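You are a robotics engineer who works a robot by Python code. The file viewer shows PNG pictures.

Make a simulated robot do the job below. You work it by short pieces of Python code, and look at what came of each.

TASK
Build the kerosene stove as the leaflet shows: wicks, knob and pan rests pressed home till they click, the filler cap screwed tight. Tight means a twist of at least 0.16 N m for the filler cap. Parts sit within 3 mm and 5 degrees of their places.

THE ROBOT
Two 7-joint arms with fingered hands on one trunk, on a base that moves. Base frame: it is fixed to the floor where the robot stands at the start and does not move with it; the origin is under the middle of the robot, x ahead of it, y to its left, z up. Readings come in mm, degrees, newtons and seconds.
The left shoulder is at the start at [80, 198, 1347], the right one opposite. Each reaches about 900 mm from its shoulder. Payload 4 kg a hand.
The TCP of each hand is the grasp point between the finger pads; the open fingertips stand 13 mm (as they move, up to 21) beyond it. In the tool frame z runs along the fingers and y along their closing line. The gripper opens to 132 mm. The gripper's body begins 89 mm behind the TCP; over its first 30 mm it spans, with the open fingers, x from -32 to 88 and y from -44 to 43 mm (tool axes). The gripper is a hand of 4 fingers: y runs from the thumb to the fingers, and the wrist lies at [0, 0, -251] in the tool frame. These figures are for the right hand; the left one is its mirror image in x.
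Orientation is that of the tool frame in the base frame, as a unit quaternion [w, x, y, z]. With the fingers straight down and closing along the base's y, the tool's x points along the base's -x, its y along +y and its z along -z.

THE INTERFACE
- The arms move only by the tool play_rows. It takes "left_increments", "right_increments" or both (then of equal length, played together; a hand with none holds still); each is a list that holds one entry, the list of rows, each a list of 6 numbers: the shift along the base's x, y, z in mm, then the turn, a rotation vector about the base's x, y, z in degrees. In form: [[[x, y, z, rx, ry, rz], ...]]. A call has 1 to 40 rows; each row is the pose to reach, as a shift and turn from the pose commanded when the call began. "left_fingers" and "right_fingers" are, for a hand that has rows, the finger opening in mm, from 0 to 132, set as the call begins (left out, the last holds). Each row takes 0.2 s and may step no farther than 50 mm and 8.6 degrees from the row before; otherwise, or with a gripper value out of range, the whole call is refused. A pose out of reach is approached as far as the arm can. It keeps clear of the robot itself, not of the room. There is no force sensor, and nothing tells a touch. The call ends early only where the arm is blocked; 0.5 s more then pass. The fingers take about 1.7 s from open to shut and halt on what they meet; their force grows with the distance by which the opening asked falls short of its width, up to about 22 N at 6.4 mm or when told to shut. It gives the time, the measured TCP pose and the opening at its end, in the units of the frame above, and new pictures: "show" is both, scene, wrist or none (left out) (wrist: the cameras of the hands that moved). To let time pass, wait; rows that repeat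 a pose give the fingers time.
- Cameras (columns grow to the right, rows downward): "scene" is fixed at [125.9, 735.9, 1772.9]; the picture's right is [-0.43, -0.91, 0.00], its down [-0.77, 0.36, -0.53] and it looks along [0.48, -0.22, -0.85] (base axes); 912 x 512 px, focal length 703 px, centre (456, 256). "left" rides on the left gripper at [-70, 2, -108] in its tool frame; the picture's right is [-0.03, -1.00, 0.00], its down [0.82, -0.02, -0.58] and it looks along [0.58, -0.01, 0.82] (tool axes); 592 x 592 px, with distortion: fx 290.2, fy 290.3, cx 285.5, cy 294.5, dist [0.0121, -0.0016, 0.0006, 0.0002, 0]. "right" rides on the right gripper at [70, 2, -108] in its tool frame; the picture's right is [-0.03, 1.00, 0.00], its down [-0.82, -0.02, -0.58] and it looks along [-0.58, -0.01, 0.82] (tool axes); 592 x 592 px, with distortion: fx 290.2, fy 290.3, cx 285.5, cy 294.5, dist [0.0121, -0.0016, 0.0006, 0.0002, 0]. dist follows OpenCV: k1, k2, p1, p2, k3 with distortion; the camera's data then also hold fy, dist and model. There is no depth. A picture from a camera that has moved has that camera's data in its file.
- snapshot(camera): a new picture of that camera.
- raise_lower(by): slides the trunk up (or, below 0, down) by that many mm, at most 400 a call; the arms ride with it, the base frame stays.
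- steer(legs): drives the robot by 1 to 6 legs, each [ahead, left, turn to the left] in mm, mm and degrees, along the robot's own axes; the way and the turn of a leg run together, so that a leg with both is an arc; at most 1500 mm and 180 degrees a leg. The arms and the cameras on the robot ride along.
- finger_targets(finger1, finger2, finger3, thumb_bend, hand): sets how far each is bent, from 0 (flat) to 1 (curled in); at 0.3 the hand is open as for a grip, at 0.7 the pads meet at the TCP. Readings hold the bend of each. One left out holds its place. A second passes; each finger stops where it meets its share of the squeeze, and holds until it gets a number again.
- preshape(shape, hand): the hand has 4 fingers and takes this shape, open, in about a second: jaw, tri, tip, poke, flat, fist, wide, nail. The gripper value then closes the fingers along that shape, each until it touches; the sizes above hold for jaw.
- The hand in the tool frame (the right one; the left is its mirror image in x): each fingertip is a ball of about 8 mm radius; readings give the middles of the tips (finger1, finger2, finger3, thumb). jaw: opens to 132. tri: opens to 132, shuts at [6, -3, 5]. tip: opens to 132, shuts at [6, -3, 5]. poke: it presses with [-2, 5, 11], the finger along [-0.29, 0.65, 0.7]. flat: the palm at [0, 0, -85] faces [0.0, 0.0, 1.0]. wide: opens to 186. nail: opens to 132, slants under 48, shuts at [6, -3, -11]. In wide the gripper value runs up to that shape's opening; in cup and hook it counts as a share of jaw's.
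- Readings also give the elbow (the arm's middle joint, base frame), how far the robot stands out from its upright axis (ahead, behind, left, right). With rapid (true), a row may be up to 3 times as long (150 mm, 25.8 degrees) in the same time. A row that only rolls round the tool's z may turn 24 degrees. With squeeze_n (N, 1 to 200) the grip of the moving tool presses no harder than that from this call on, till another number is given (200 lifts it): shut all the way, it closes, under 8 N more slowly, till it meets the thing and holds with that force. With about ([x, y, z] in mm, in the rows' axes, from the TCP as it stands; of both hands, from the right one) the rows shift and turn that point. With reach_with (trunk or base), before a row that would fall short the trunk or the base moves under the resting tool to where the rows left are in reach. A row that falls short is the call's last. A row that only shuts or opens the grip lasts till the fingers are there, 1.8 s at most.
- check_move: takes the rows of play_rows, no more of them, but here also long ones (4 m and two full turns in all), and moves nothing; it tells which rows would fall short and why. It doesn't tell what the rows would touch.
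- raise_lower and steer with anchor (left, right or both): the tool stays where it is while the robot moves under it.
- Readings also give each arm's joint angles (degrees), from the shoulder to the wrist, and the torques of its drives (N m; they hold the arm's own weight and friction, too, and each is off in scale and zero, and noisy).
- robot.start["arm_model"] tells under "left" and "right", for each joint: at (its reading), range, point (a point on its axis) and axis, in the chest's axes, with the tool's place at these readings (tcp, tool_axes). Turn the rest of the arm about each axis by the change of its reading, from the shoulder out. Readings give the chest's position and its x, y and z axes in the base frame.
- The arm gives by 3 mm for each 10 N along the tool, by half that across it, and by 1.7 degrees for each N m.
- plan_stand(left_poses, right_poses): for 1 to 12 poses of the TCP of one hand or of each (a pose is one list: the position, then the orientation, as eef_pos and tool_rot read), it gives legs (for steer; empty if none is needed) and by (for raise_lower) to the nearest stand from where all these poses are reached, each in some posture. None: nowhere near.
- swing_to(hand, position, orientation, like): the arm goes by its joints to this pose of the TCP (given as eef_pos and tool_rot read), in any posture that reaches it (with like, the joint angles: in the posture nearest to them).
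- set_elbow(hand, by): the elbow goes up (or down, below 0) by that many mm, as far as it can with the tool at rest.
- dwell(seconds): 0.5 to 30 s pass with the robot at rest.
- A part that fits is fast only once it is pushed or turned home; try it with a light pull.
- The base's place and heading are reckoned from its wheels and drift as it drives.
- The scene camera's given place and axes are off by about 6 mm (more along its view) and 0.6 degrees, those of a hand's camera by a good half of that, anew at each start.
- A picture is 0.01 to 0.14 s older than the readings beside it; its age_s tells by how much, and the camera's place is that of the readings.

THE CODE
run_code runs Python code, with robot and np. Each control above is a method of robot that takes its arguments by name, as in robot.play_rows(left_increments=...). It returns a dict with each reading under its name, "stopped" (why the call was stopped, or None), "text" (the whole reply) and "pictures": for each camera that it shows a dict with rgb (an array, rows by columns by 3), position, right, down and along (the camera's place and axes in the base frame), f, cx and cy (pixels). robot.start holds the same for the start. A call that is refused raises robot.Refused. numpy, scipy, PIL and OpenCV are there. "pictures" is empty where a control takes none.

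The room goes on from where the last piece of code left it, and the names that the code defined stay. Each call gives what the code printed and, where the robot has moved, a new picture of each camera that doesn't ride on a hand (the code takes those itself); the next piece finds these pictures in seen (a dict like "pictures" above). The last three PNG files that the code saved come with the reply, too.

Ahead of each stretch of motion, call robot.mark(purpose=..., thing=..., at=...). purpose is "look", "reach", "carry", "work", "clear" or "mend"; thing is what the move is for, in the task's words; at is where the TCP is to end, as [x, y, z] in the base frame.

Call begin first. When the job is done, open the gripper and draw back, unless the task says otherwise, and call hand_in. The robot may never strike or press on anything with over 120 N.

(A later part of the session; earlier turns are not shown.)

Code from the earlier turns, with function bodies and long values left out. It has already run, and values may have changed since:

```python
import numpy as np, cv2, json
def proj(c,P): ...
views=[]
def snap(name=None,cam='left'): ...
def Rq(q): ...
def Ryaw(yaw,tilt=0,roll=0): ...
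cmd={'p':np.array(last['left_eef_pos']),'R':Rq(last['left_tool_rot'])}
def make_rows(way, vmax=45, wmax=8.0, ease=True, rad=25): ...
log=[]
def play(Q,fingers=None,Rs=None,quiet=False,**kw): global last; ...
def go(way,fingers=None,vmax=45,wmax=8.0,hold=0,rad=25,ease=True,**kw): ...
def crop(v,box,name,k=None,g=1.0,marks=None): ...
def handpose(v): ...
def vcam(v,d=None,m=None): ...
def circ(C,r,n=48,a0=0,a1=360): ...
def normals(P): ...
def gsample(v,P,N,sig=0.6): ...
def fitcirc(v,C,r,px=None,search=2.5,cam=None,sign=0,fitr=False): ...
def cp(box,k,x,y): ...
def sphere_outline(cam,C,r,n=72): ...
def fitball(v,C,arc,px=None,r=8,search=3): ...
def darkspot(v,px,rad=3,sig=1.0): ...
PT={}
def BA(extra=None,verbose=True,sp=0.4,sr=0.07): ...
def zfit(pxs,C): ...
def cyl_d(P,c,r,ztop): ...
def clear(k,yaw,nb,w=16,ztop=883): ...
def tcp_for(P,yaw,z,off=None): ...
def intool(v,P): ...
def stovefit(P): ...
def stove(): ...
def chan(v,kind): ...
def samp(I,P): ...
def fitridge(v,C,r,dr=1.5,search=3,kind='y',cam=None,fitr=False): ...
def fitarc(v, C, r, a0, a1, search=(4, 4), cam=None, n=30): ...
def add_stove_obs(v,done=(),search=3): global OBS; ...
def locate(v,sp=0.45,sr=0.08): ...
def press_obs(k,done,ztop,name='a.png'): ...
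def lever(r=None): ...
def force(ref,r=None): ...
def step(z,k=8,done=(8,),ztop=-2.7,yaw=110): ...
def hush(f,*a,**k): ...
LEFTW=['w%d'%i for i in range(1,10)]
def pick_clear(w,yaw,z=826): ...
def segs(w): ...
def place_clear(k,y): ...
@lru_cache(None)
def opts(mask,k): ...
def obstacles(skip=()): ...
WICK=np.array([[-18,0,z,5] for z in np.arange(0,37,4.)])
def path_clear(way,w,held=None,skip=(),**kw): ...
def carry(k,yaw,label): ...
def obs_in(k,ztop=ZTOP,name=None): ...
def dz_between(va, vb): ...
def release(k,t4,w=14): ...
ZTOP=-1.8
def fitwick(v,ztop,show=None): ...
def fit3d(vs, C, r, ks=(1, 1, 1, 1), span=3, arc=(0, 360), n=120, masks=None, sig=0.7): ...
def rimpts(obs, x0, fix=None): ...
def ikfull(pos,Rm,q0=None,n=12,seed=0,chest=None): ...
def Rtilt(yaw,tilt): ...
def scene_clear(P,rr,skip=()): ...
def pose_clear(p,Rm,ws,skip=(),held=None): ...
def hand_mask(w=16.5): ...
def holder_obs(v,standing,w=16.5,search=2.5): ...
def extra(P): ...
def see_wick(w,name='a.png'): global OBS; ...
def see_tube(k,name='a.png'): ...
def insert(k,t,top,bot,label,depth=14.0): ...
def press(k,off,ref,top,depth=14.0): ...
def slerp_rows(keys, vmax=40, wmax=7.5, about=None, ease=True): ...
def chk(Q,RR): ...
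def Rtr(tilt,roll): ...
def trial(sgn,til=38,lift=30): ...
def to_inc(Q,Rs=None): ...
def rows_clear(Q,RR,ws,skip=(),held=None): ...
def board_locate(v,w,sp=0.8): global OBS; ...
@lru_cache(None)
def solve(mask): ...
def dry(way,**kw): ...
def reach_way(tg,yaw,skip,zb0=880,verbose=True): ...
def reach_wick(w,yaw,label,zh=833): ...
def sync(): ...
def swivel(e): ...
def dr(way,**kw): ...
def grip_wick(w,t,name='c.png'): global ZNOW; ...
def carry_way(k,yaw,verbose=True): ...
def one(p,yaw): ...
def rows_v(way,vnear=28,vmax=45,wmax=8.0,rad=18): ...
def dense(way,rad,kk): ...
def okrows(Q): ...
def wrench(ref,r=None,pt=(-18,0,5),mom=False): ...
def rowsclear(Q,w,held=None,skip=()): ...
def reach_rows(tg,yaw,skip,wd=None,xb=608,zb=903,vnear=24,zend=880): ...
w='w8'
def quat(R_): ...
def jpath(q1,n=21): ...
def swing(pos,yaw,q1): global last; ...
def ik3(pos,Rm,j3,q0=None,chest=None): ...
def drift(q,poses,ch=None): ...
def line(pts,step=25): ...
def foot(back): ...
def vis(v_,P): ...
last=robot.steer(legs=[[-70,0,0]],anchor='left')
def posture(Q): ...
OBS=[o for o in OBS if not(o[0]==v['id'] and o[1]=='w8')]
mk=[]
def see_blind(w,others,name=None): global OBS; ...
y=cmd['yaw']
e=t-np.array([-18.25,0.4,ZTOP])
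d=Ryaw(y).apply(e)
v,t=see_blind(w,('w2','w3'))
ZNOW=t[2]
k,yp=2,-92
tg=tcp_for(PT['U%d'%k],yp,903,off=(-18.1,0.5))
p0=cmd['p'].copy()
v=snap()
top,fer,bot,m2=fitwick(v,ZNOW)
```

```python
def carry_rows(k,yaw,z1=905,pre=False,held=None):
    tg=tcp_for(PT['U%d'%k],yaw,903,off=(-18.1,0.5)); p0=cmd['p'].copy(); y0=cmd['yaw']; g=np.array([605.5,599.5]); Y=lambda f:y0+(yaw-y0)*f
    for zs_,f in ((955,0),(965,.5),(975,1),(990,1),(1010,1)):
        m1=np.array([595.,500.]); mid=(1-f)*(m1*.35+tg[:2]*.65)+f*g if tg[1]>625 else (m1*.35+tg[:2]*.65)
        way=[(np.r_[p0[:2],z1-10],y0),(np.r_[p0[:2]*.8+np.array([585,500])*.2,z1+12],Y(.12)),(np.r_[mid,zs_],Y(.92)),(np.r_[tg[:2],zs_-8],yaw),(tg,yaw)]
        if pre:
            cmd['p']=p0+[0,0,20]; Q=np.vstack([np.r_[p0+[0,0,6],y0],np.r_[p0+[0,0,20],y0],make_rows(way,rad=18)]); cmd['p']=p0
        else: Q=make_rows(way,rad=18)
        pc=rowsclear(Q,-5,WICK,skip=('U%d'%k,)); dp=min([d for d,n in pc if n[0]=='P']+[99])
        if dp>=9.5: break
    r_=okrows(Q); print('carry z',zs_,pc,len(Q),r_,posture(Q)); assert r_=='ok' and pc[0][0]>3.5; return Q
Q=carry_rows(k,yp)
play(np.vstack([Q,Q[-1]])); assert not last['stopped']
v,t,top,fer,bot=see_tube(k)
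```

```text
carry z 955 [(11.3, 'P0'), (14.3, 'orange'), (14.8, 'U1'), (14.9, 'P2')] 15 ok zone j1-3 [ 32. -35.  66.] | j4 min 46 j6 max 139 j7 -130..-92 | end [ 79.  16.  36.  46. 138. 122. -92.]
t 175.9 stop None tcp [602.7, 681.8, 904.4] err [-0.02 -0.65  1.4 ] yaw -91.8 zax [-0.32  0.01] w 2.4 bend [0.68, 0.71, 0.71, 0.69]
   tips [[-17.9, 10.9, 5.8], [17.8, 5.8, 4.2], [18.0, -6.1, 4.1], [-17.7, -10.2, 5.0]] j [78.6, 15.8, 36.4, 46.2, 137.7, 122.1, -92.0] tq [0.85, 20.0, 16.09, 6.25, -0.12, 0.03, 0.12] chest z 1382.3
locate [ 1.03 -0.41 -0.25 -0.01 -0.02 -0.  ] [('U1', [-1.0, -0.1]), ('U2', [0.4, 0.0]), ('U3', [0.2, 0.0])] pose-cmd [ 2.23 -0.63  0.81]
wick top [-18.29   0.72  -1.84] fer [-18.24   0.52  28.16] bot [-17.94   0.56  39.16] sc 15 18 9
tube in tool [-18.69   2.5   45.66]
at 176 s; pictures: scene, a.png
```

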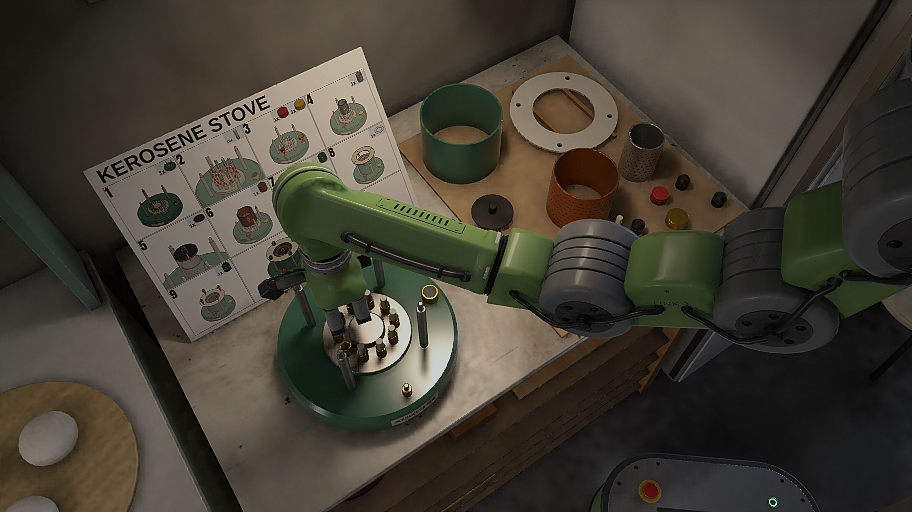

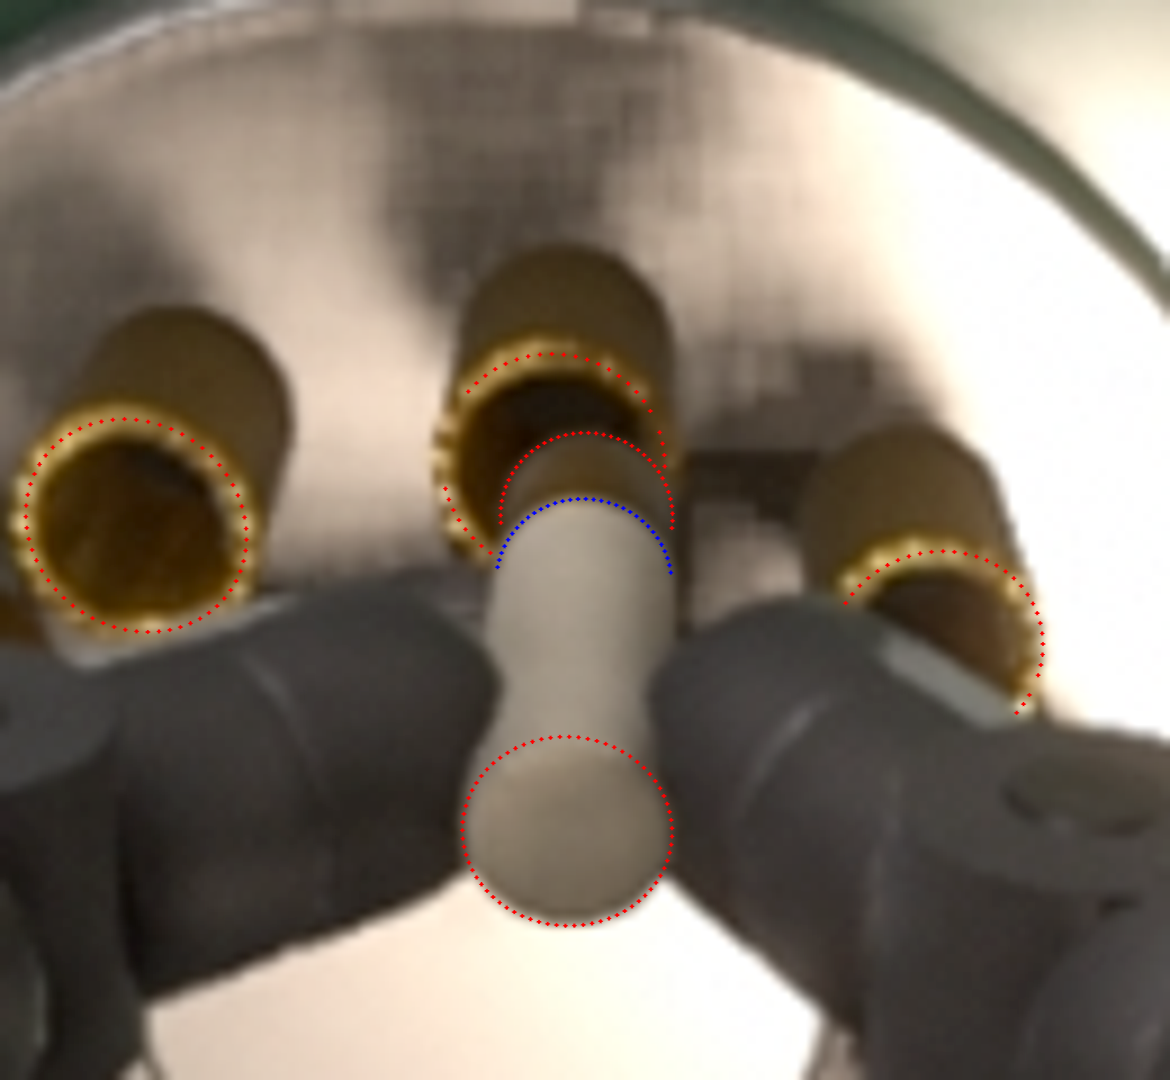

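```python
ODO=np.array([1.3,0,0.]); _hp0=handpose
def handpose(v):
    p,Rm=_hp0(v); return p+(ODO if v['id']>=91 else 0),Rm
v.pop('hp'); locate(v); t=intool(v,PT['U%d'%k]); print(t)
def press(k,off,ref,top,depth=14.0):
    y=cmd['yaw']; zf=off+ZNOW+19.7; p=cmd['p'].copy(); z0=p[2]
    Q=np.array([np.r_[p[:2],z,y] for z in (z0-1.5,z0-3.2,zf-1,zf-depth*.35,zf-depth*.7,zf-depth,zf-depth)])
    play(Q,fingers=0,squeeze_n=200,quiet=True); W=wrench(ref); F=W[2]
    if F<19.5: go([(cmd['p']+[0,0,-min(5,(22-F)*depth/max(F,10))],y)],vmax=5,hold=1,ease=False,quiet=True); print('topped up from',W); W=wrench(ref); F=W[2]
    v,top3,t3=obs_in(k,ZNOW); print('pressed',W,'top shift',top3-top,'tube',t3)
    zp=off+t3[2]+1.9*F/21+2.6
    Q=np.array([np.r_[p[:2],z,y] for z in (zp-8,zp-3.5,zp-1.2,zp,zp)]); play(Q,quiet=True)
    v,top4,t4=obs_in(k,ZNOW,'b.png'); lag=cmd['p'][2]-off-t4[2]
    print('pull',wrench(ref),'top shift',top4-top,'tube',t4,'held back %.2f mm'%lag)
    return lag,t4
res=insert(k,t+[0,0.1,0],top,bot,'seventh wick',depth=15); print(res)
```

```text
locate [-0.16 -0.36 -0.14 -0.01  0.01  0.  ] [('U1', [-1.2, -0.1]), ('U2', [0.2, 0.0]), ('U3', [0.1, 0.0])] pose-cmd [ 2.33 -0.59  0.91]
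[-18.64   2.58  45.77]
in: top shift [0.05 0.03 0.  ] tube [-18.6    0.07  20.39] off 859.34 tq [1.08, 19.13, 16.15, 7.26, -0.11, 0.01, 0.12]
Traceback (most recent call last):
  File "code35", line 4, in hush
    with contextlib.redirect_stdout(io.StringIO()): return f(*a,**k)
                                                           ~^^^^^^^^
  File "code27", line 21, in locate
    v['d']=least_squares(f,np.zeros(6),loss='soft_l1',f_scale=2).x
           ~~~~~~~~~~~~~^^^^^^^^^^^^^^^^^^^^^^^^^^^^^^^^^^^^^^^^
  File "code27", line 20, in <lambda>
    f=lambda d:np.r_[((proj(vcam(v,d),X)-px)/sg).ravel(),d[:3]/sp,d[3:]/sr]
                       ~~~~^^^^^^^^^^^^^
  File "code3", line 13, in proj
    P=np.atleast_2d(P)-np.array(c['position']); M=np.array([c['right'],c['down'],c['along']])
      ~~~~~~~~~~~~~~~~^~~~~~~~~~~~~~~~~~~~~~~~
ValueError: operands could not be broadcast together with shapes (1,0) (3,)
at 179 s; pictures: scene
```

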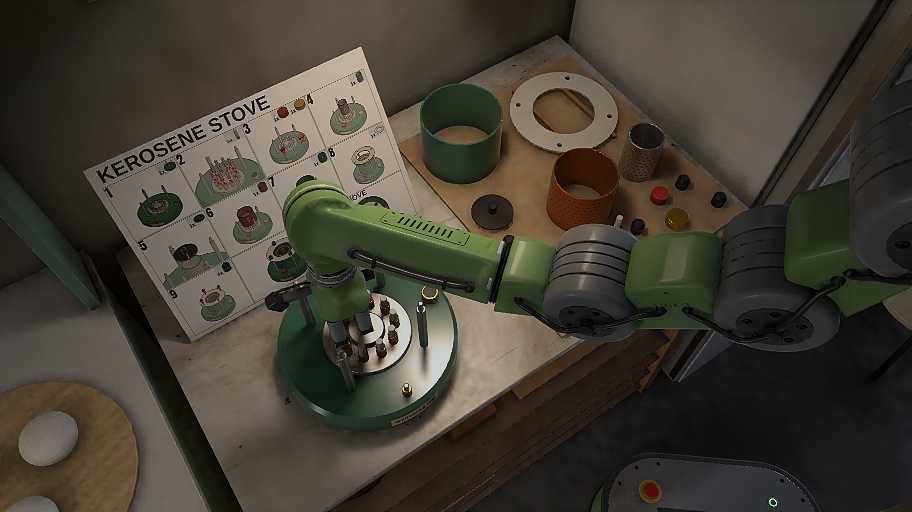

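```python
_loc0=locate
def locate(v,sp=0.45,sr=0.08):
    if not any(o[0]==v['id'] for o in OBS): v['d']=np.zeros(6); print('no landmarks'); return
    return _loc0(v,sp,sr)
ref=[e for e in log if abs(e['left_joint torques'][1]-19.13)<.001][-1]; off=859.34
print([ (e['time'],e['left_eef_pos'],wrench(ref,e)) for e in log[-3:]],cmd['p'])
v,top3,t3=obs_in(k,ZNOW,'b.png'); print(top3,t3)
```

```text
[(175.9, [602.7, 681.8, 904.4], array([-0.02, -0.01,  1.16])), (177.6, [600.4, 683.1, 878.1], array([0., 0., 0.])), (179.4, [602.0, 683.2, 873.4], array([-1.61,  0.45, 23.69]))] [600.63 683.02 862.2 ]
[-16.41   1.5   -1.84] [-16.84   1.32  15.88]
at 179 s; pictures: b.png
```

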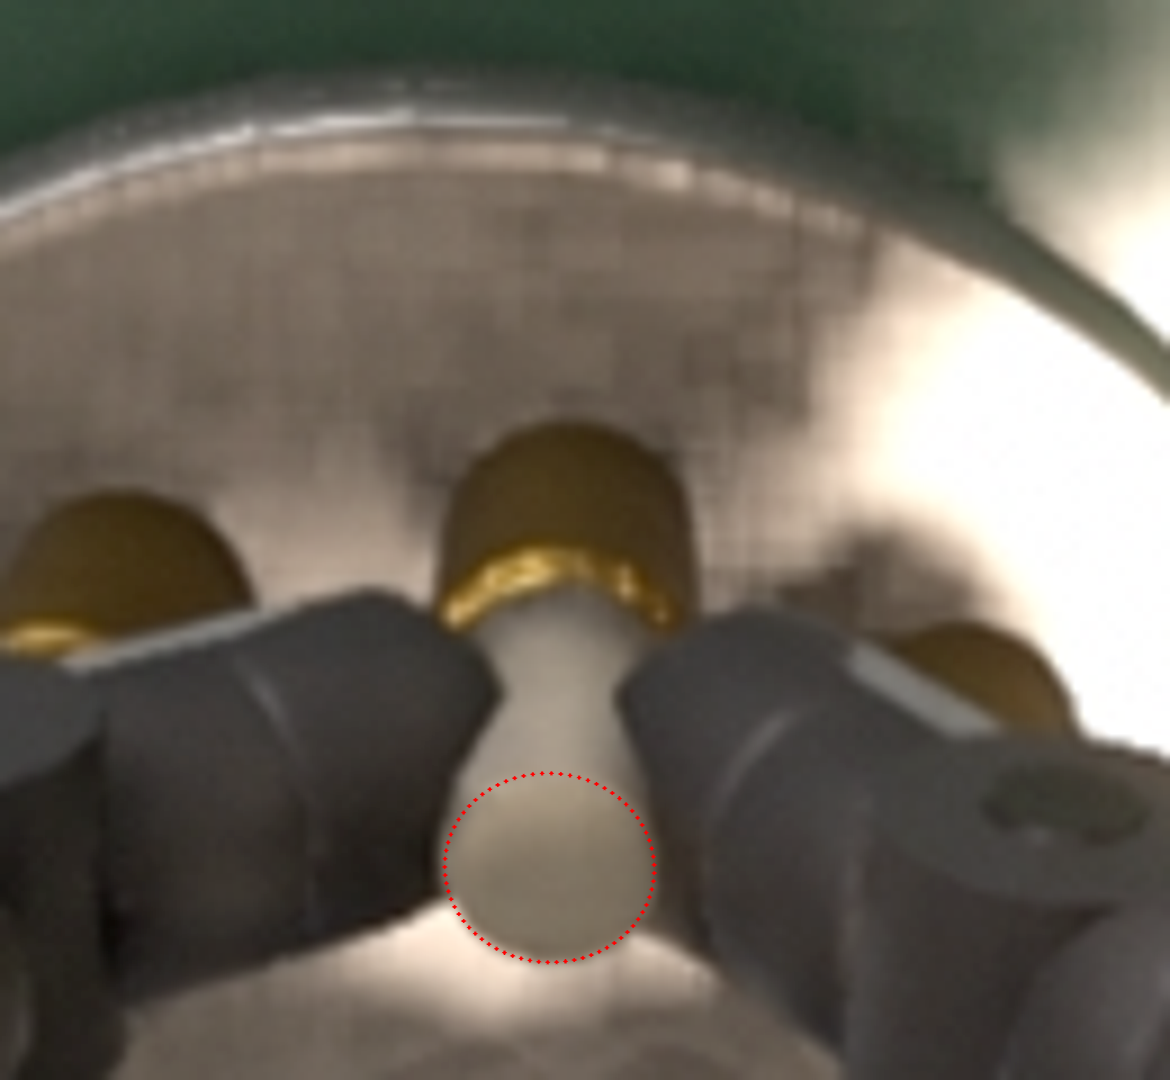

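```python
y=cmd['yaw']; p=cmd['p'].copy(); zp=878.6
play(np.array([np.r_[p[:2],z,y] for z in (zp-8,zp-3.5,zp-1.2,zp,zp)]),quiet=True)
v,top4,t4=obs_in(k,ZNOW,'b.png'); print('pull',wrench(ref),'top',top4,'tube',t4,last['left_eef_pos'])
```

```text
pull [ 0.65  3.31 -3.23] top [-17.75   1.03  -1.84] tube [-17.24   0.71  17.76] [600.7, 683.8, 876.3]
at 181 s; pictures: scene, b.png
```

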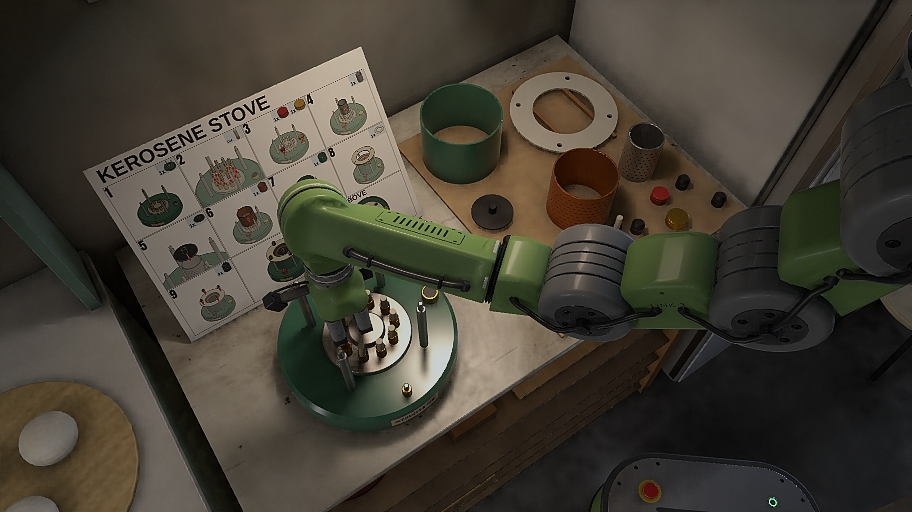

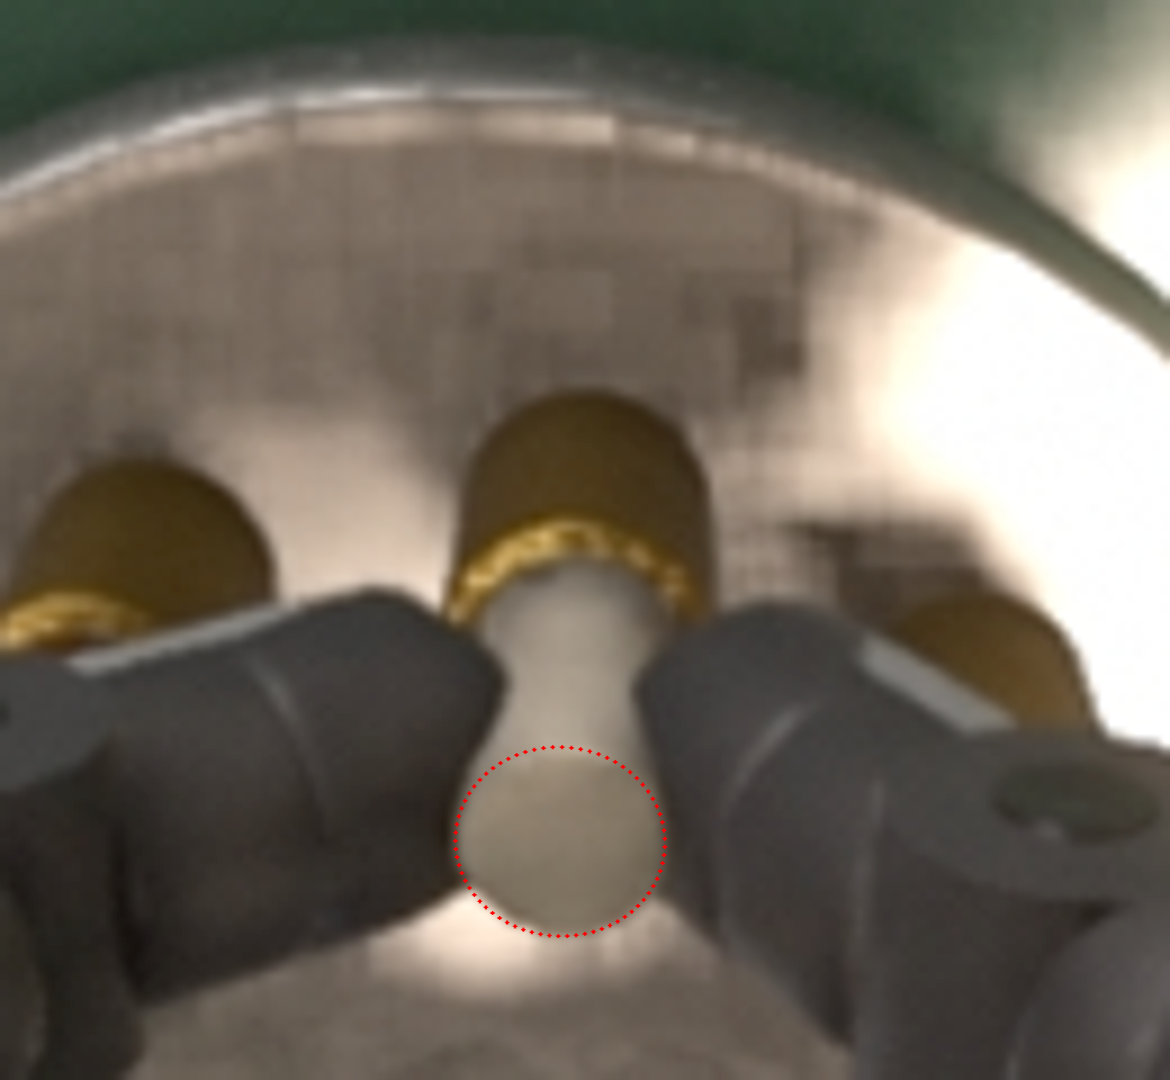

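```python
def ease_side(ref,dz=0.5):
    W=wrench(ref); p=cmd['p']+Ryaw(cmd['yaw']).apply([-W[0]*.45,-W[1]*.45,0])+[0,0,dz]
    play(np.array([np.r_[p,cmd['yaw']]]*2),quiet=True); print('eased',wrench(ref),last['left_eef_pos'])
ease_side(ref,0.7); v,top4,t4=obs_in(k,ZNOW,'b.png'); print(top4,t4)
```

```text
eased [-0.35 -0.41  1.06] [602.5, 682.3, 878.7]
[-17.47   1.22  -1.84] [-18.41   1.86  20.98]
at 181 s; pictures: scene, b.png
```

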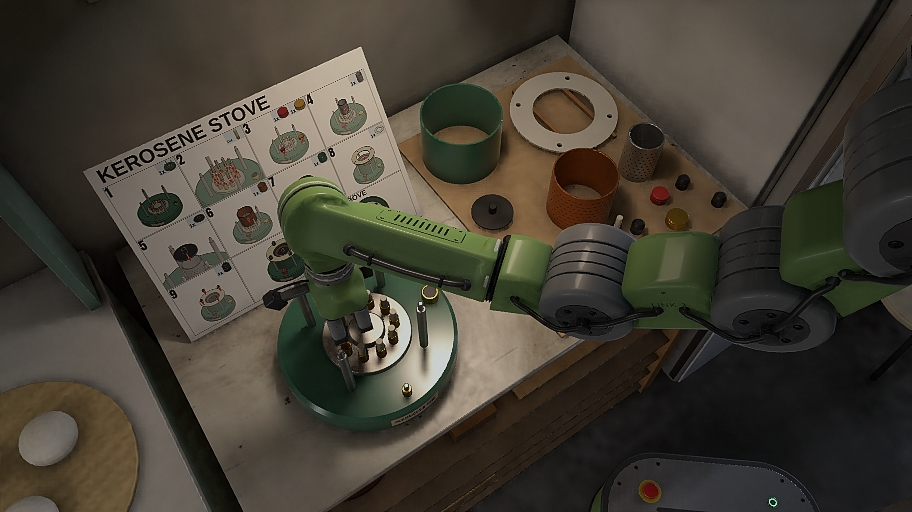

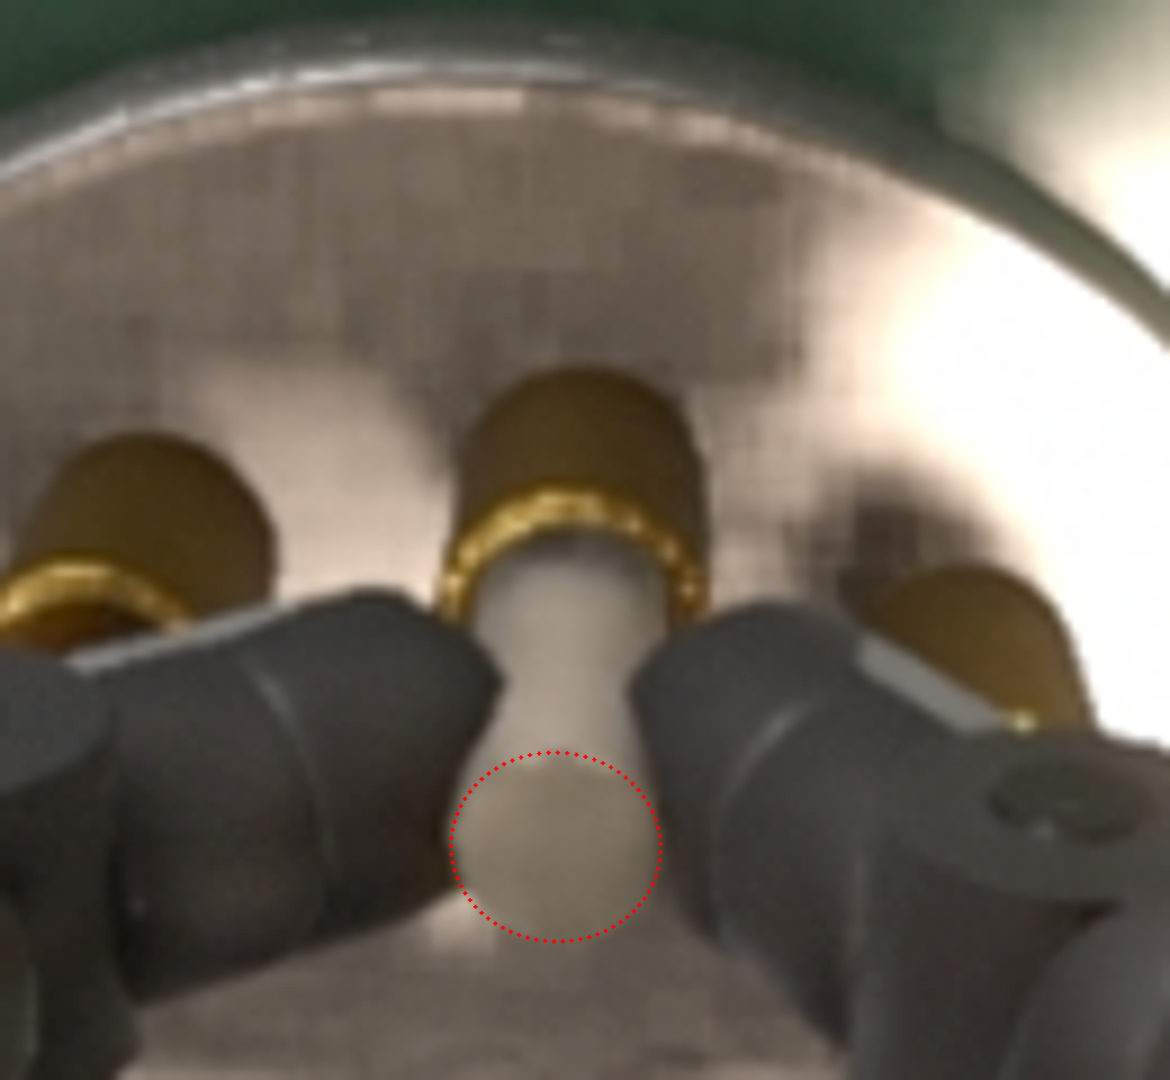

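```python
robot.mark(purpose='mend',thing='lift the seventh wick clear and press it home again',at=[float(cmd['p'][0]),float(cmd['p'][1]),903.])
p=cmd['p'].copy(); y=cmd['yaw']
play(np.array([np.r_[p[:2],z,y] for z in (884,892,899,903,903)]),fingers=0,squeeze_n=8,quiet=True); print(last['left_gripper_width'],wrench(ref))
v,t,top,fer,bot=see_tube(k)
```

```text
2.3 [0.01 0.12 0.78]
locate [ 0.42  0.37 -0.37  0.01 -0.01 -0.01] [('U1', [-0.3, -0.0]), ('U2', [-0.1, -0.2]), ('U3', [0.2, -0.0])] pose-cmd [ 1.91 -0.51 -0.39]
wick top [-18.22   0.83  -1.84] fer [-18.23   0.79  28.16] bot [-17.85   0.64  39.16] sc 16 19 10
tube in tool [-17.8    1.5   44.45]
at 183 s; pictures: scene, a.png
```

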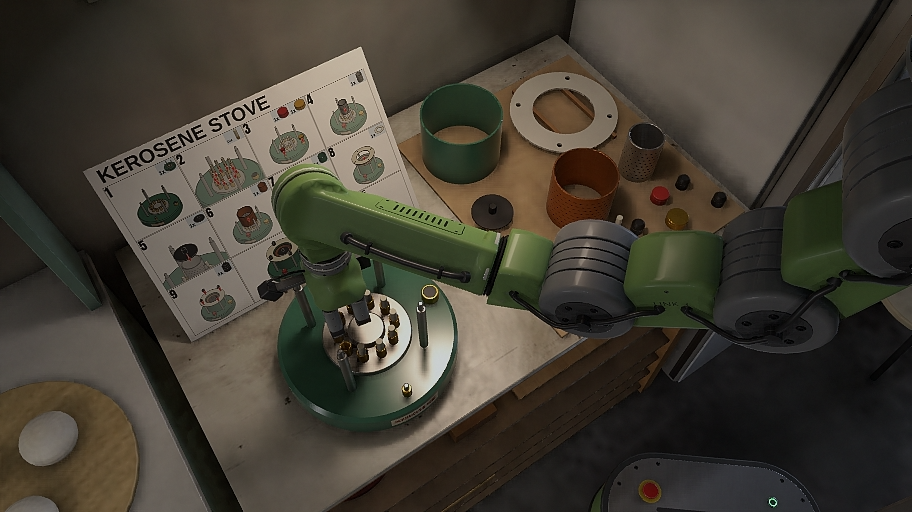

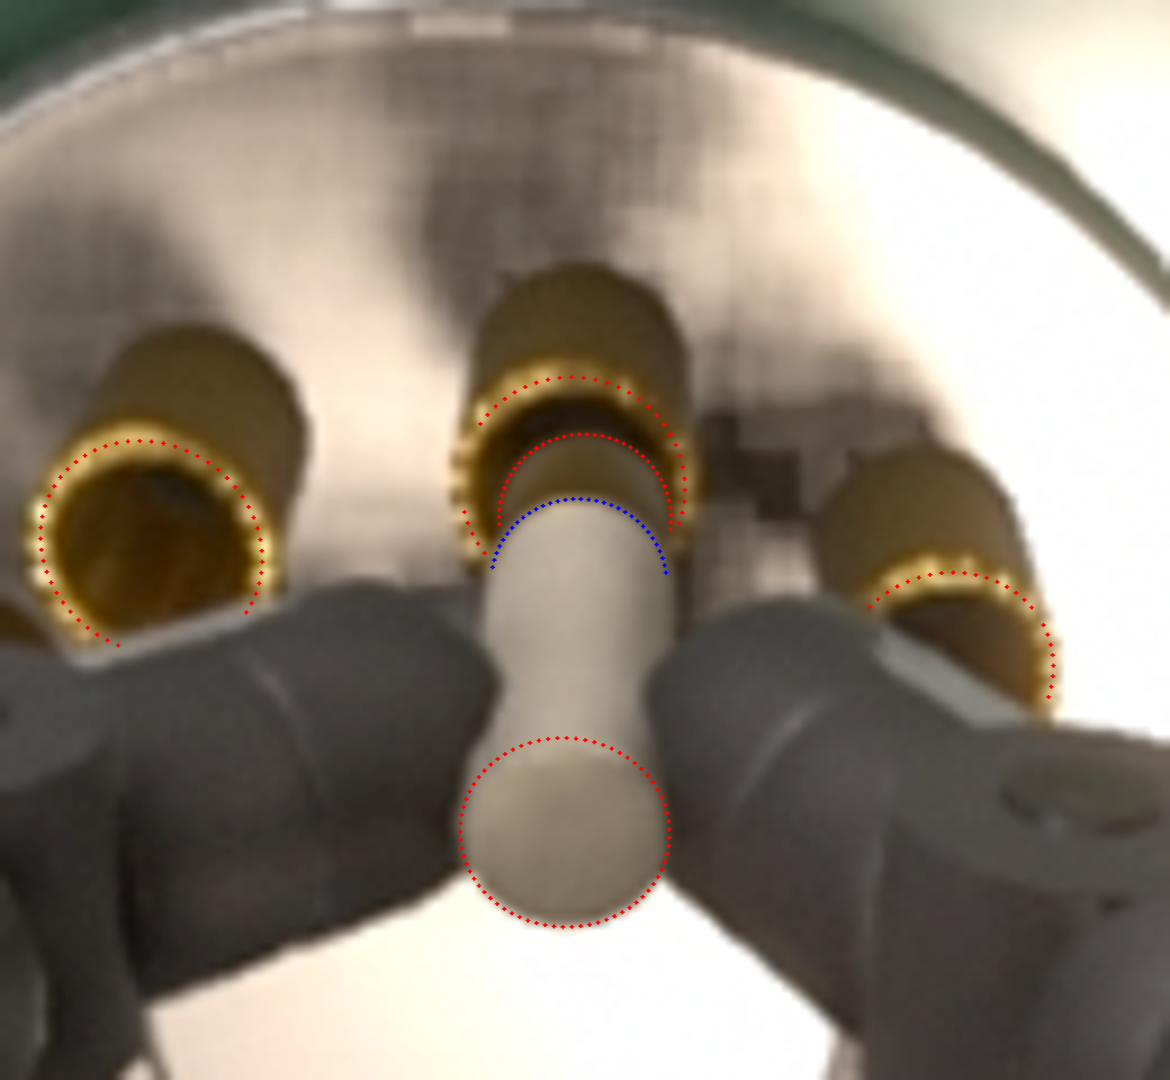

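```python
def press(k,off,ref,top,depth=14.0):
    y=cmd['yaw']; zf=off+ZNOW+19.7; p=cmd['p'].copy(); z0=p[2]
    Q=np.array([np.r_[p[:2],z,y] for z in (z0-1.5,z0-3.2,zf-1,zf-depth*.35,zf-depth*.7,zf-depth,zf-depth)])
    play(Q,fingers=0,squeeze_n=200,quiet=True); W=wrench(ref); F=W[2]
    if F<19.5: go([(cmd['p']+[0,0,-min(5,(22-F)*depth/max(F,10))],y)],vmax=5,hold=1,ease=False,quiet=True); print('topped up from',W); W=wrench(ref); F=W[2]
    v,top3,t3=obs_in(k,ZNOW); print('pressed',W,'top shift',top3-top,'tube',t3,last['left_eef_pos'])
    zp=cmd['p'][2]+(F+3.2)/1.63
    Q=np.array([np.r_[p[:2],z,y] for z in (zp-8,zp-3.5,zp-1.2,zp,zp)]); play(Q,quiet=True)
    W=wrench(ref); print('pull',W,last['left_eef_pos'])
    if np.hypot(*W[:2])>0.4*abs(W[2]) or W[2]>-2.4: ease_side(ref,max(0,(W[2]+3.3)/1.63))
    v,top4,t4=obs_in(k,ZNOW,'b.png'); lag=cmd['p'][2]-off-t4[2]
    print('top shift',top4-top,'tube',t4,'held back %.2f mm'%lag); global REF; REF=ref
    return lag,t4
res=insert(k,t+[0,-0.4,0],top,bot,'seventh wick',depth=14); print(res)
```

```text
in: top shift [-0.06  0.23  0.  ] tube [-18.86   1.51  21.8 ] off 859.25 tq [1.25, 19.41, 16.61, 7.11, -0.07, -0.04, 0.16]
pressed [-3.55 -1.53 22.57] top shift [1.67 0.79 0.  ] tube [-18.31   0.83  16.02] [600.7, 682.4, 874.1]
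pull [ 0.32  0.56 -0.13] [602.3, 683.1, 878.8]
eased [0.65 1.1  0.1 ] [601.5, 681.9, 881.8]
top shift [ 0.9   0.65 -0.  ] tube [-18.02   0.77  23.77] held back -2.15 mm
(np.float64(-2.1547181831050857), array([-18.02,   0.77,  23.77]))
at 188 s; pictures: scene, b.png
```

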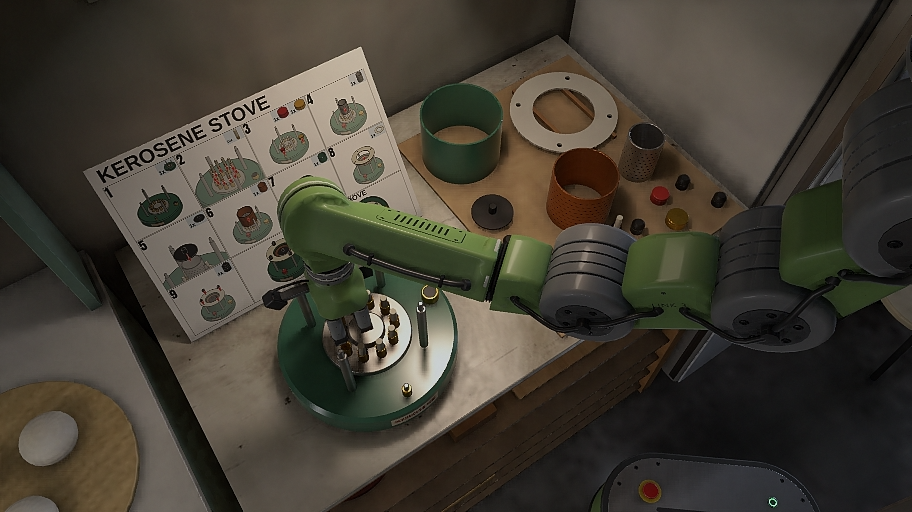

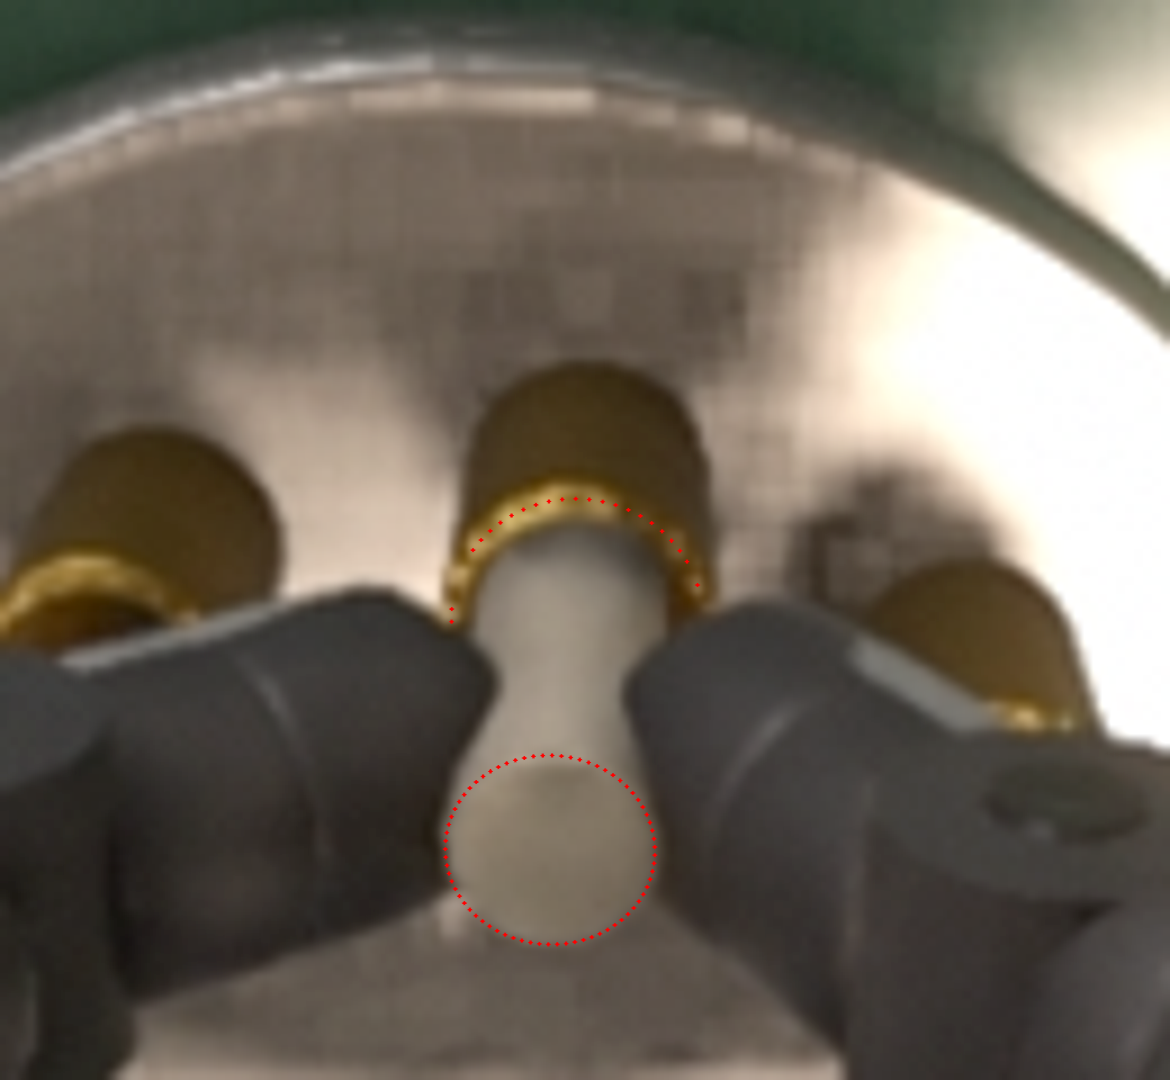

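```python
def rd(n=6):
    rs=[robot.snapshot(camera='right') for i in range(n)]
    e={k_:v_ for k_,v_ in rs[-1].items() if k_ not in('pictures','text')}
    T=np.array([r['left_joint torques'] for r in rs]); e['left_joint torques']=T.mean(0); e['sd']=T.std(0); e['t0']=rs[0]['time']; return e
robot.mark(purpose='mend',thing='lift the seventh wick clear and press it home again',at=[float(cmd['p'][0]),float(cmd['p'][1]),908.])
p=cmd['p'].copy(); y=cmd['yaw']
play(np.array([np.r_[p[:2],z,y] for z in (886,896,904,908,908)]),fingers=0,squeeze_n=8,quiet=True)
v,t,top,fer,bot=see_tube(k)
r=robot.snapshot(camera='right'); print([k_ for k_ in r.keys()])
if 'left_joint torques' in r:
    e=rd(); print(e['t0'],e['time'],e['left_joint torques'],e['sd'])
```

```text
locate [-0.    0.01 -0.16 -0.   -0.   -0.01] [('U1', [-0.7, 0.1]), ('U2', [0.1, 0.1]), ('U3', [0.0, -0.1])] pose-cmd [ 1.74 -1.04 -0.11]
wick top [-18.09   1.51  -1.84] fer [-18.18   1.    28.16] bot [-17.75   0.64  39.16] sc 16 17 10
tube in tool [-18.48   1.11  49.72]
['stopped', 'text', 'taken', 'pictures']
at 189 s; pictures: scene, a.png
```

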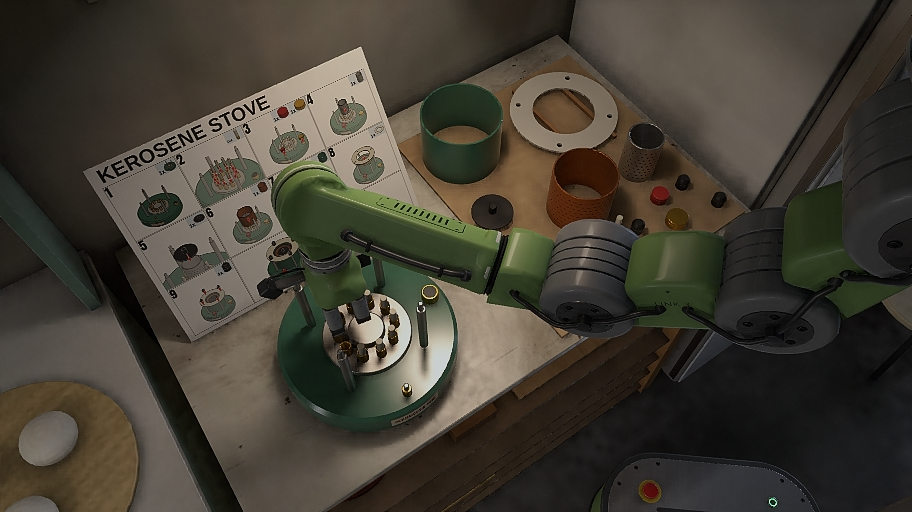

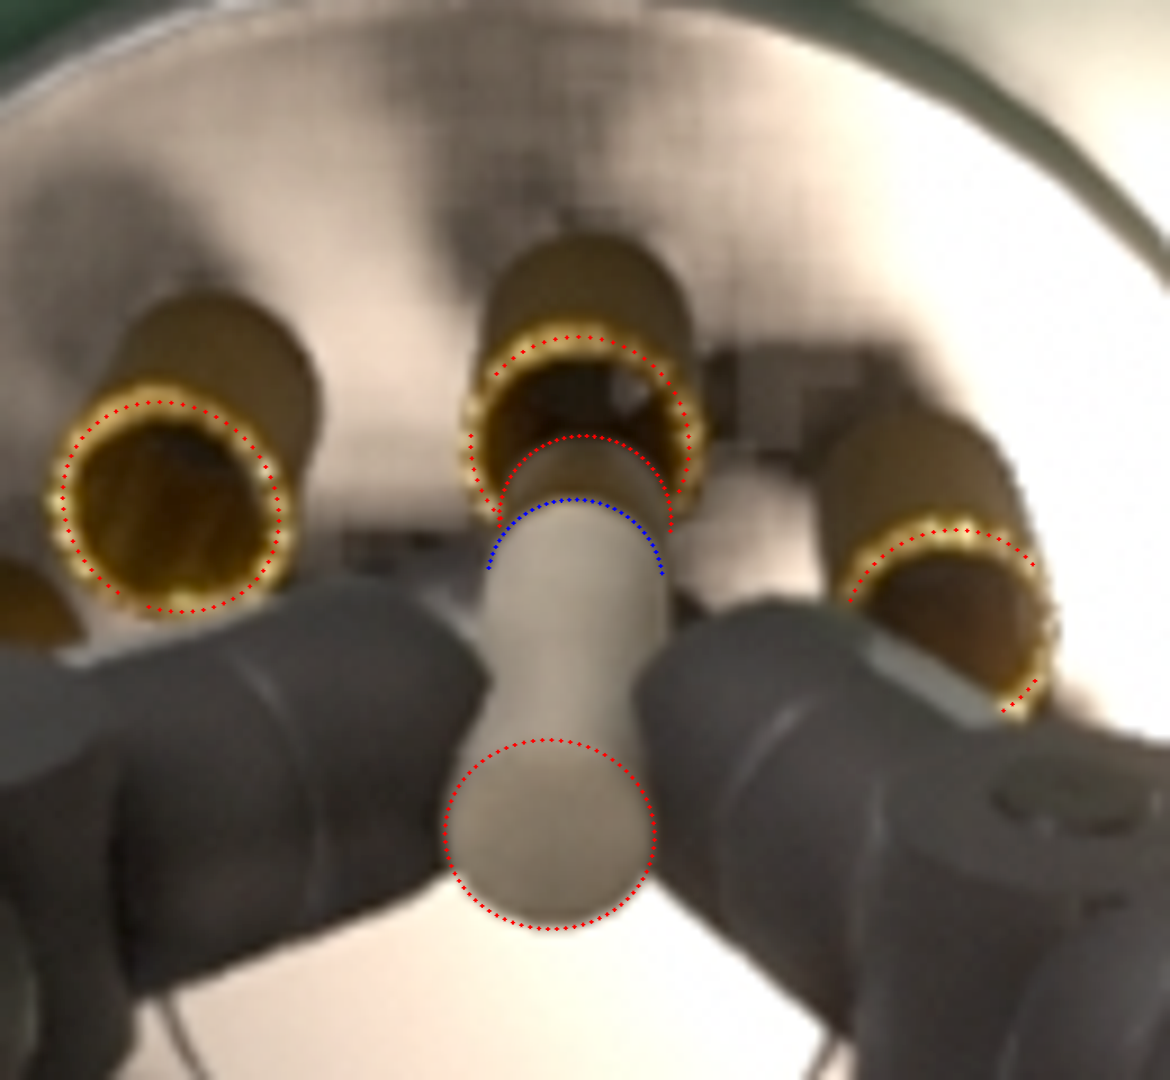

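```python
y=cmd['yaw']; foot=np.array([bot[0]-0.2,bot[1]+0.2]); d=Ryaw(y).apply(np.r_[t[:2]-foot,0]); p=cmd['p']+d; print(d)
robot.mark(purpose='work',thing='press the seventh wick home',at=[float(p[0]),float(p[1]),875.])
dn=t[2]-22.0
play(np.array([np.r_[p+[0,0,-z],y] for z in (6,11,16,dn*.5+8,dn,dn)]),quiet=True); ref=log[-1]; print(last['left_eef_pos'],cmd['p'],ref['left_joint torques'])
p=cmd['p'].copy()
play(np.array([np.r_[p+[0,0,-z],y] for z in (1.5,3.2,5,8,11,11)]),fingers=0,squeeze_n=200,quiet=True); W1=wrench(ref); print(W1,last['left_eef_pos'],cmd['p'])
v,top3,t3=obs_in(k,ZNOW,'a.png'); print(top3,t3)
def rimtop(v):
    # where the tube's near rim lies in the picture: a fine measure of the hand's height and place
    c,fr,P,rr=fitridge(v,PT['U%d'%k],6.7,search=4); return c,fr
print(rimtop(v))
```

```text
[-0.25  0.54  0.  ]
[602.8, 683.3, 880.3] [601.67 683.7  880.28] [0.99, 19.13, 16.92, 7.22, -0.05, -0.06, 0.16]
[-1.95 -1.64 13.65] [601.9, 683.5, 875.0] [601.67 683.7  869.28]
[-17.17   1.92  -1.84] [-17.52   1.49  18.02]
(array([277.12, 235.26]), np.float64(0.25))
at 192 s; pictures: scene, a.png
```

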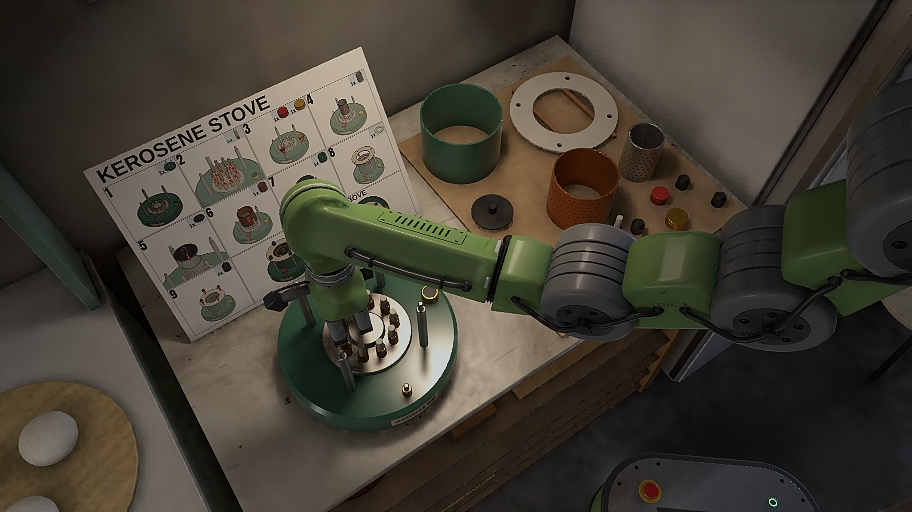

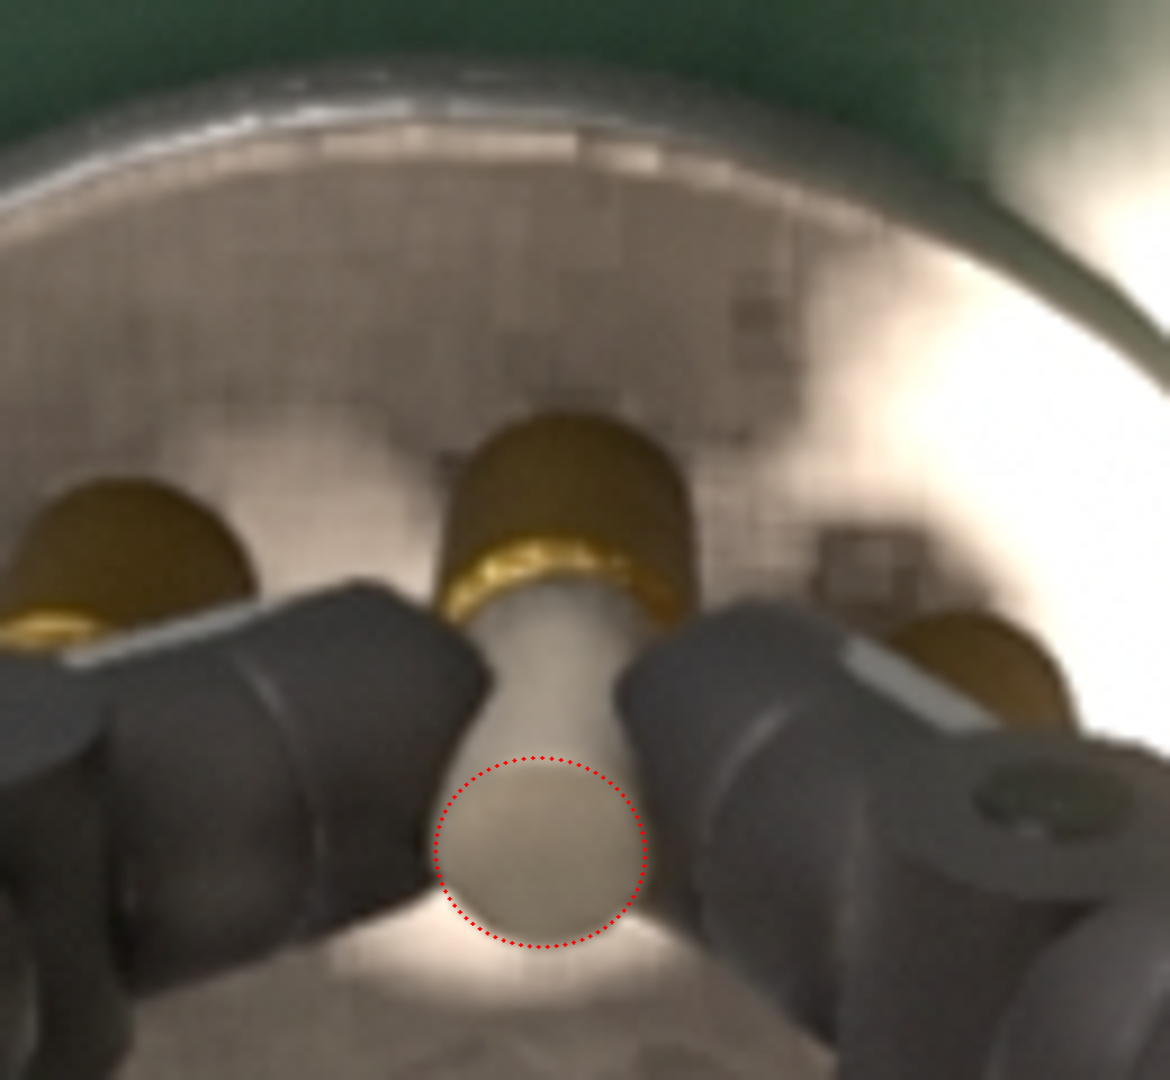

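```python
p1=cmd['p'].copy(); sh=Ryaw(y).apply([1.5,0.9,0])
play(np.array([np.r_[p1+sh*a+[0,0,-z],y] for a,z in ((.6,1),(.8,4.5),(1,8),(1,8),(1,8))]),quiet=True); W2=wrench(ref); print(W2,last['left_eef_pos'],cmd['p'],last['left_fingertips'])
v,top3,t3=obs_in(k,ZNOW,'a.png'); print(top3,t3)
```

```text
[-0.38  0.24 23.48] [603.1, 683.6, 874.3] [600.72 682.24 861.28] [[-17.8, 11.1, 5.0], [18.7, 4.6, 3.5], [18.3, -5.1, 4.1], [-18.0, -8.1, 3.5]]
[-16.63   1.76  -1.84] [-17.34   1.74  16.64]
at 193 s; pictures: scene, a.png
```

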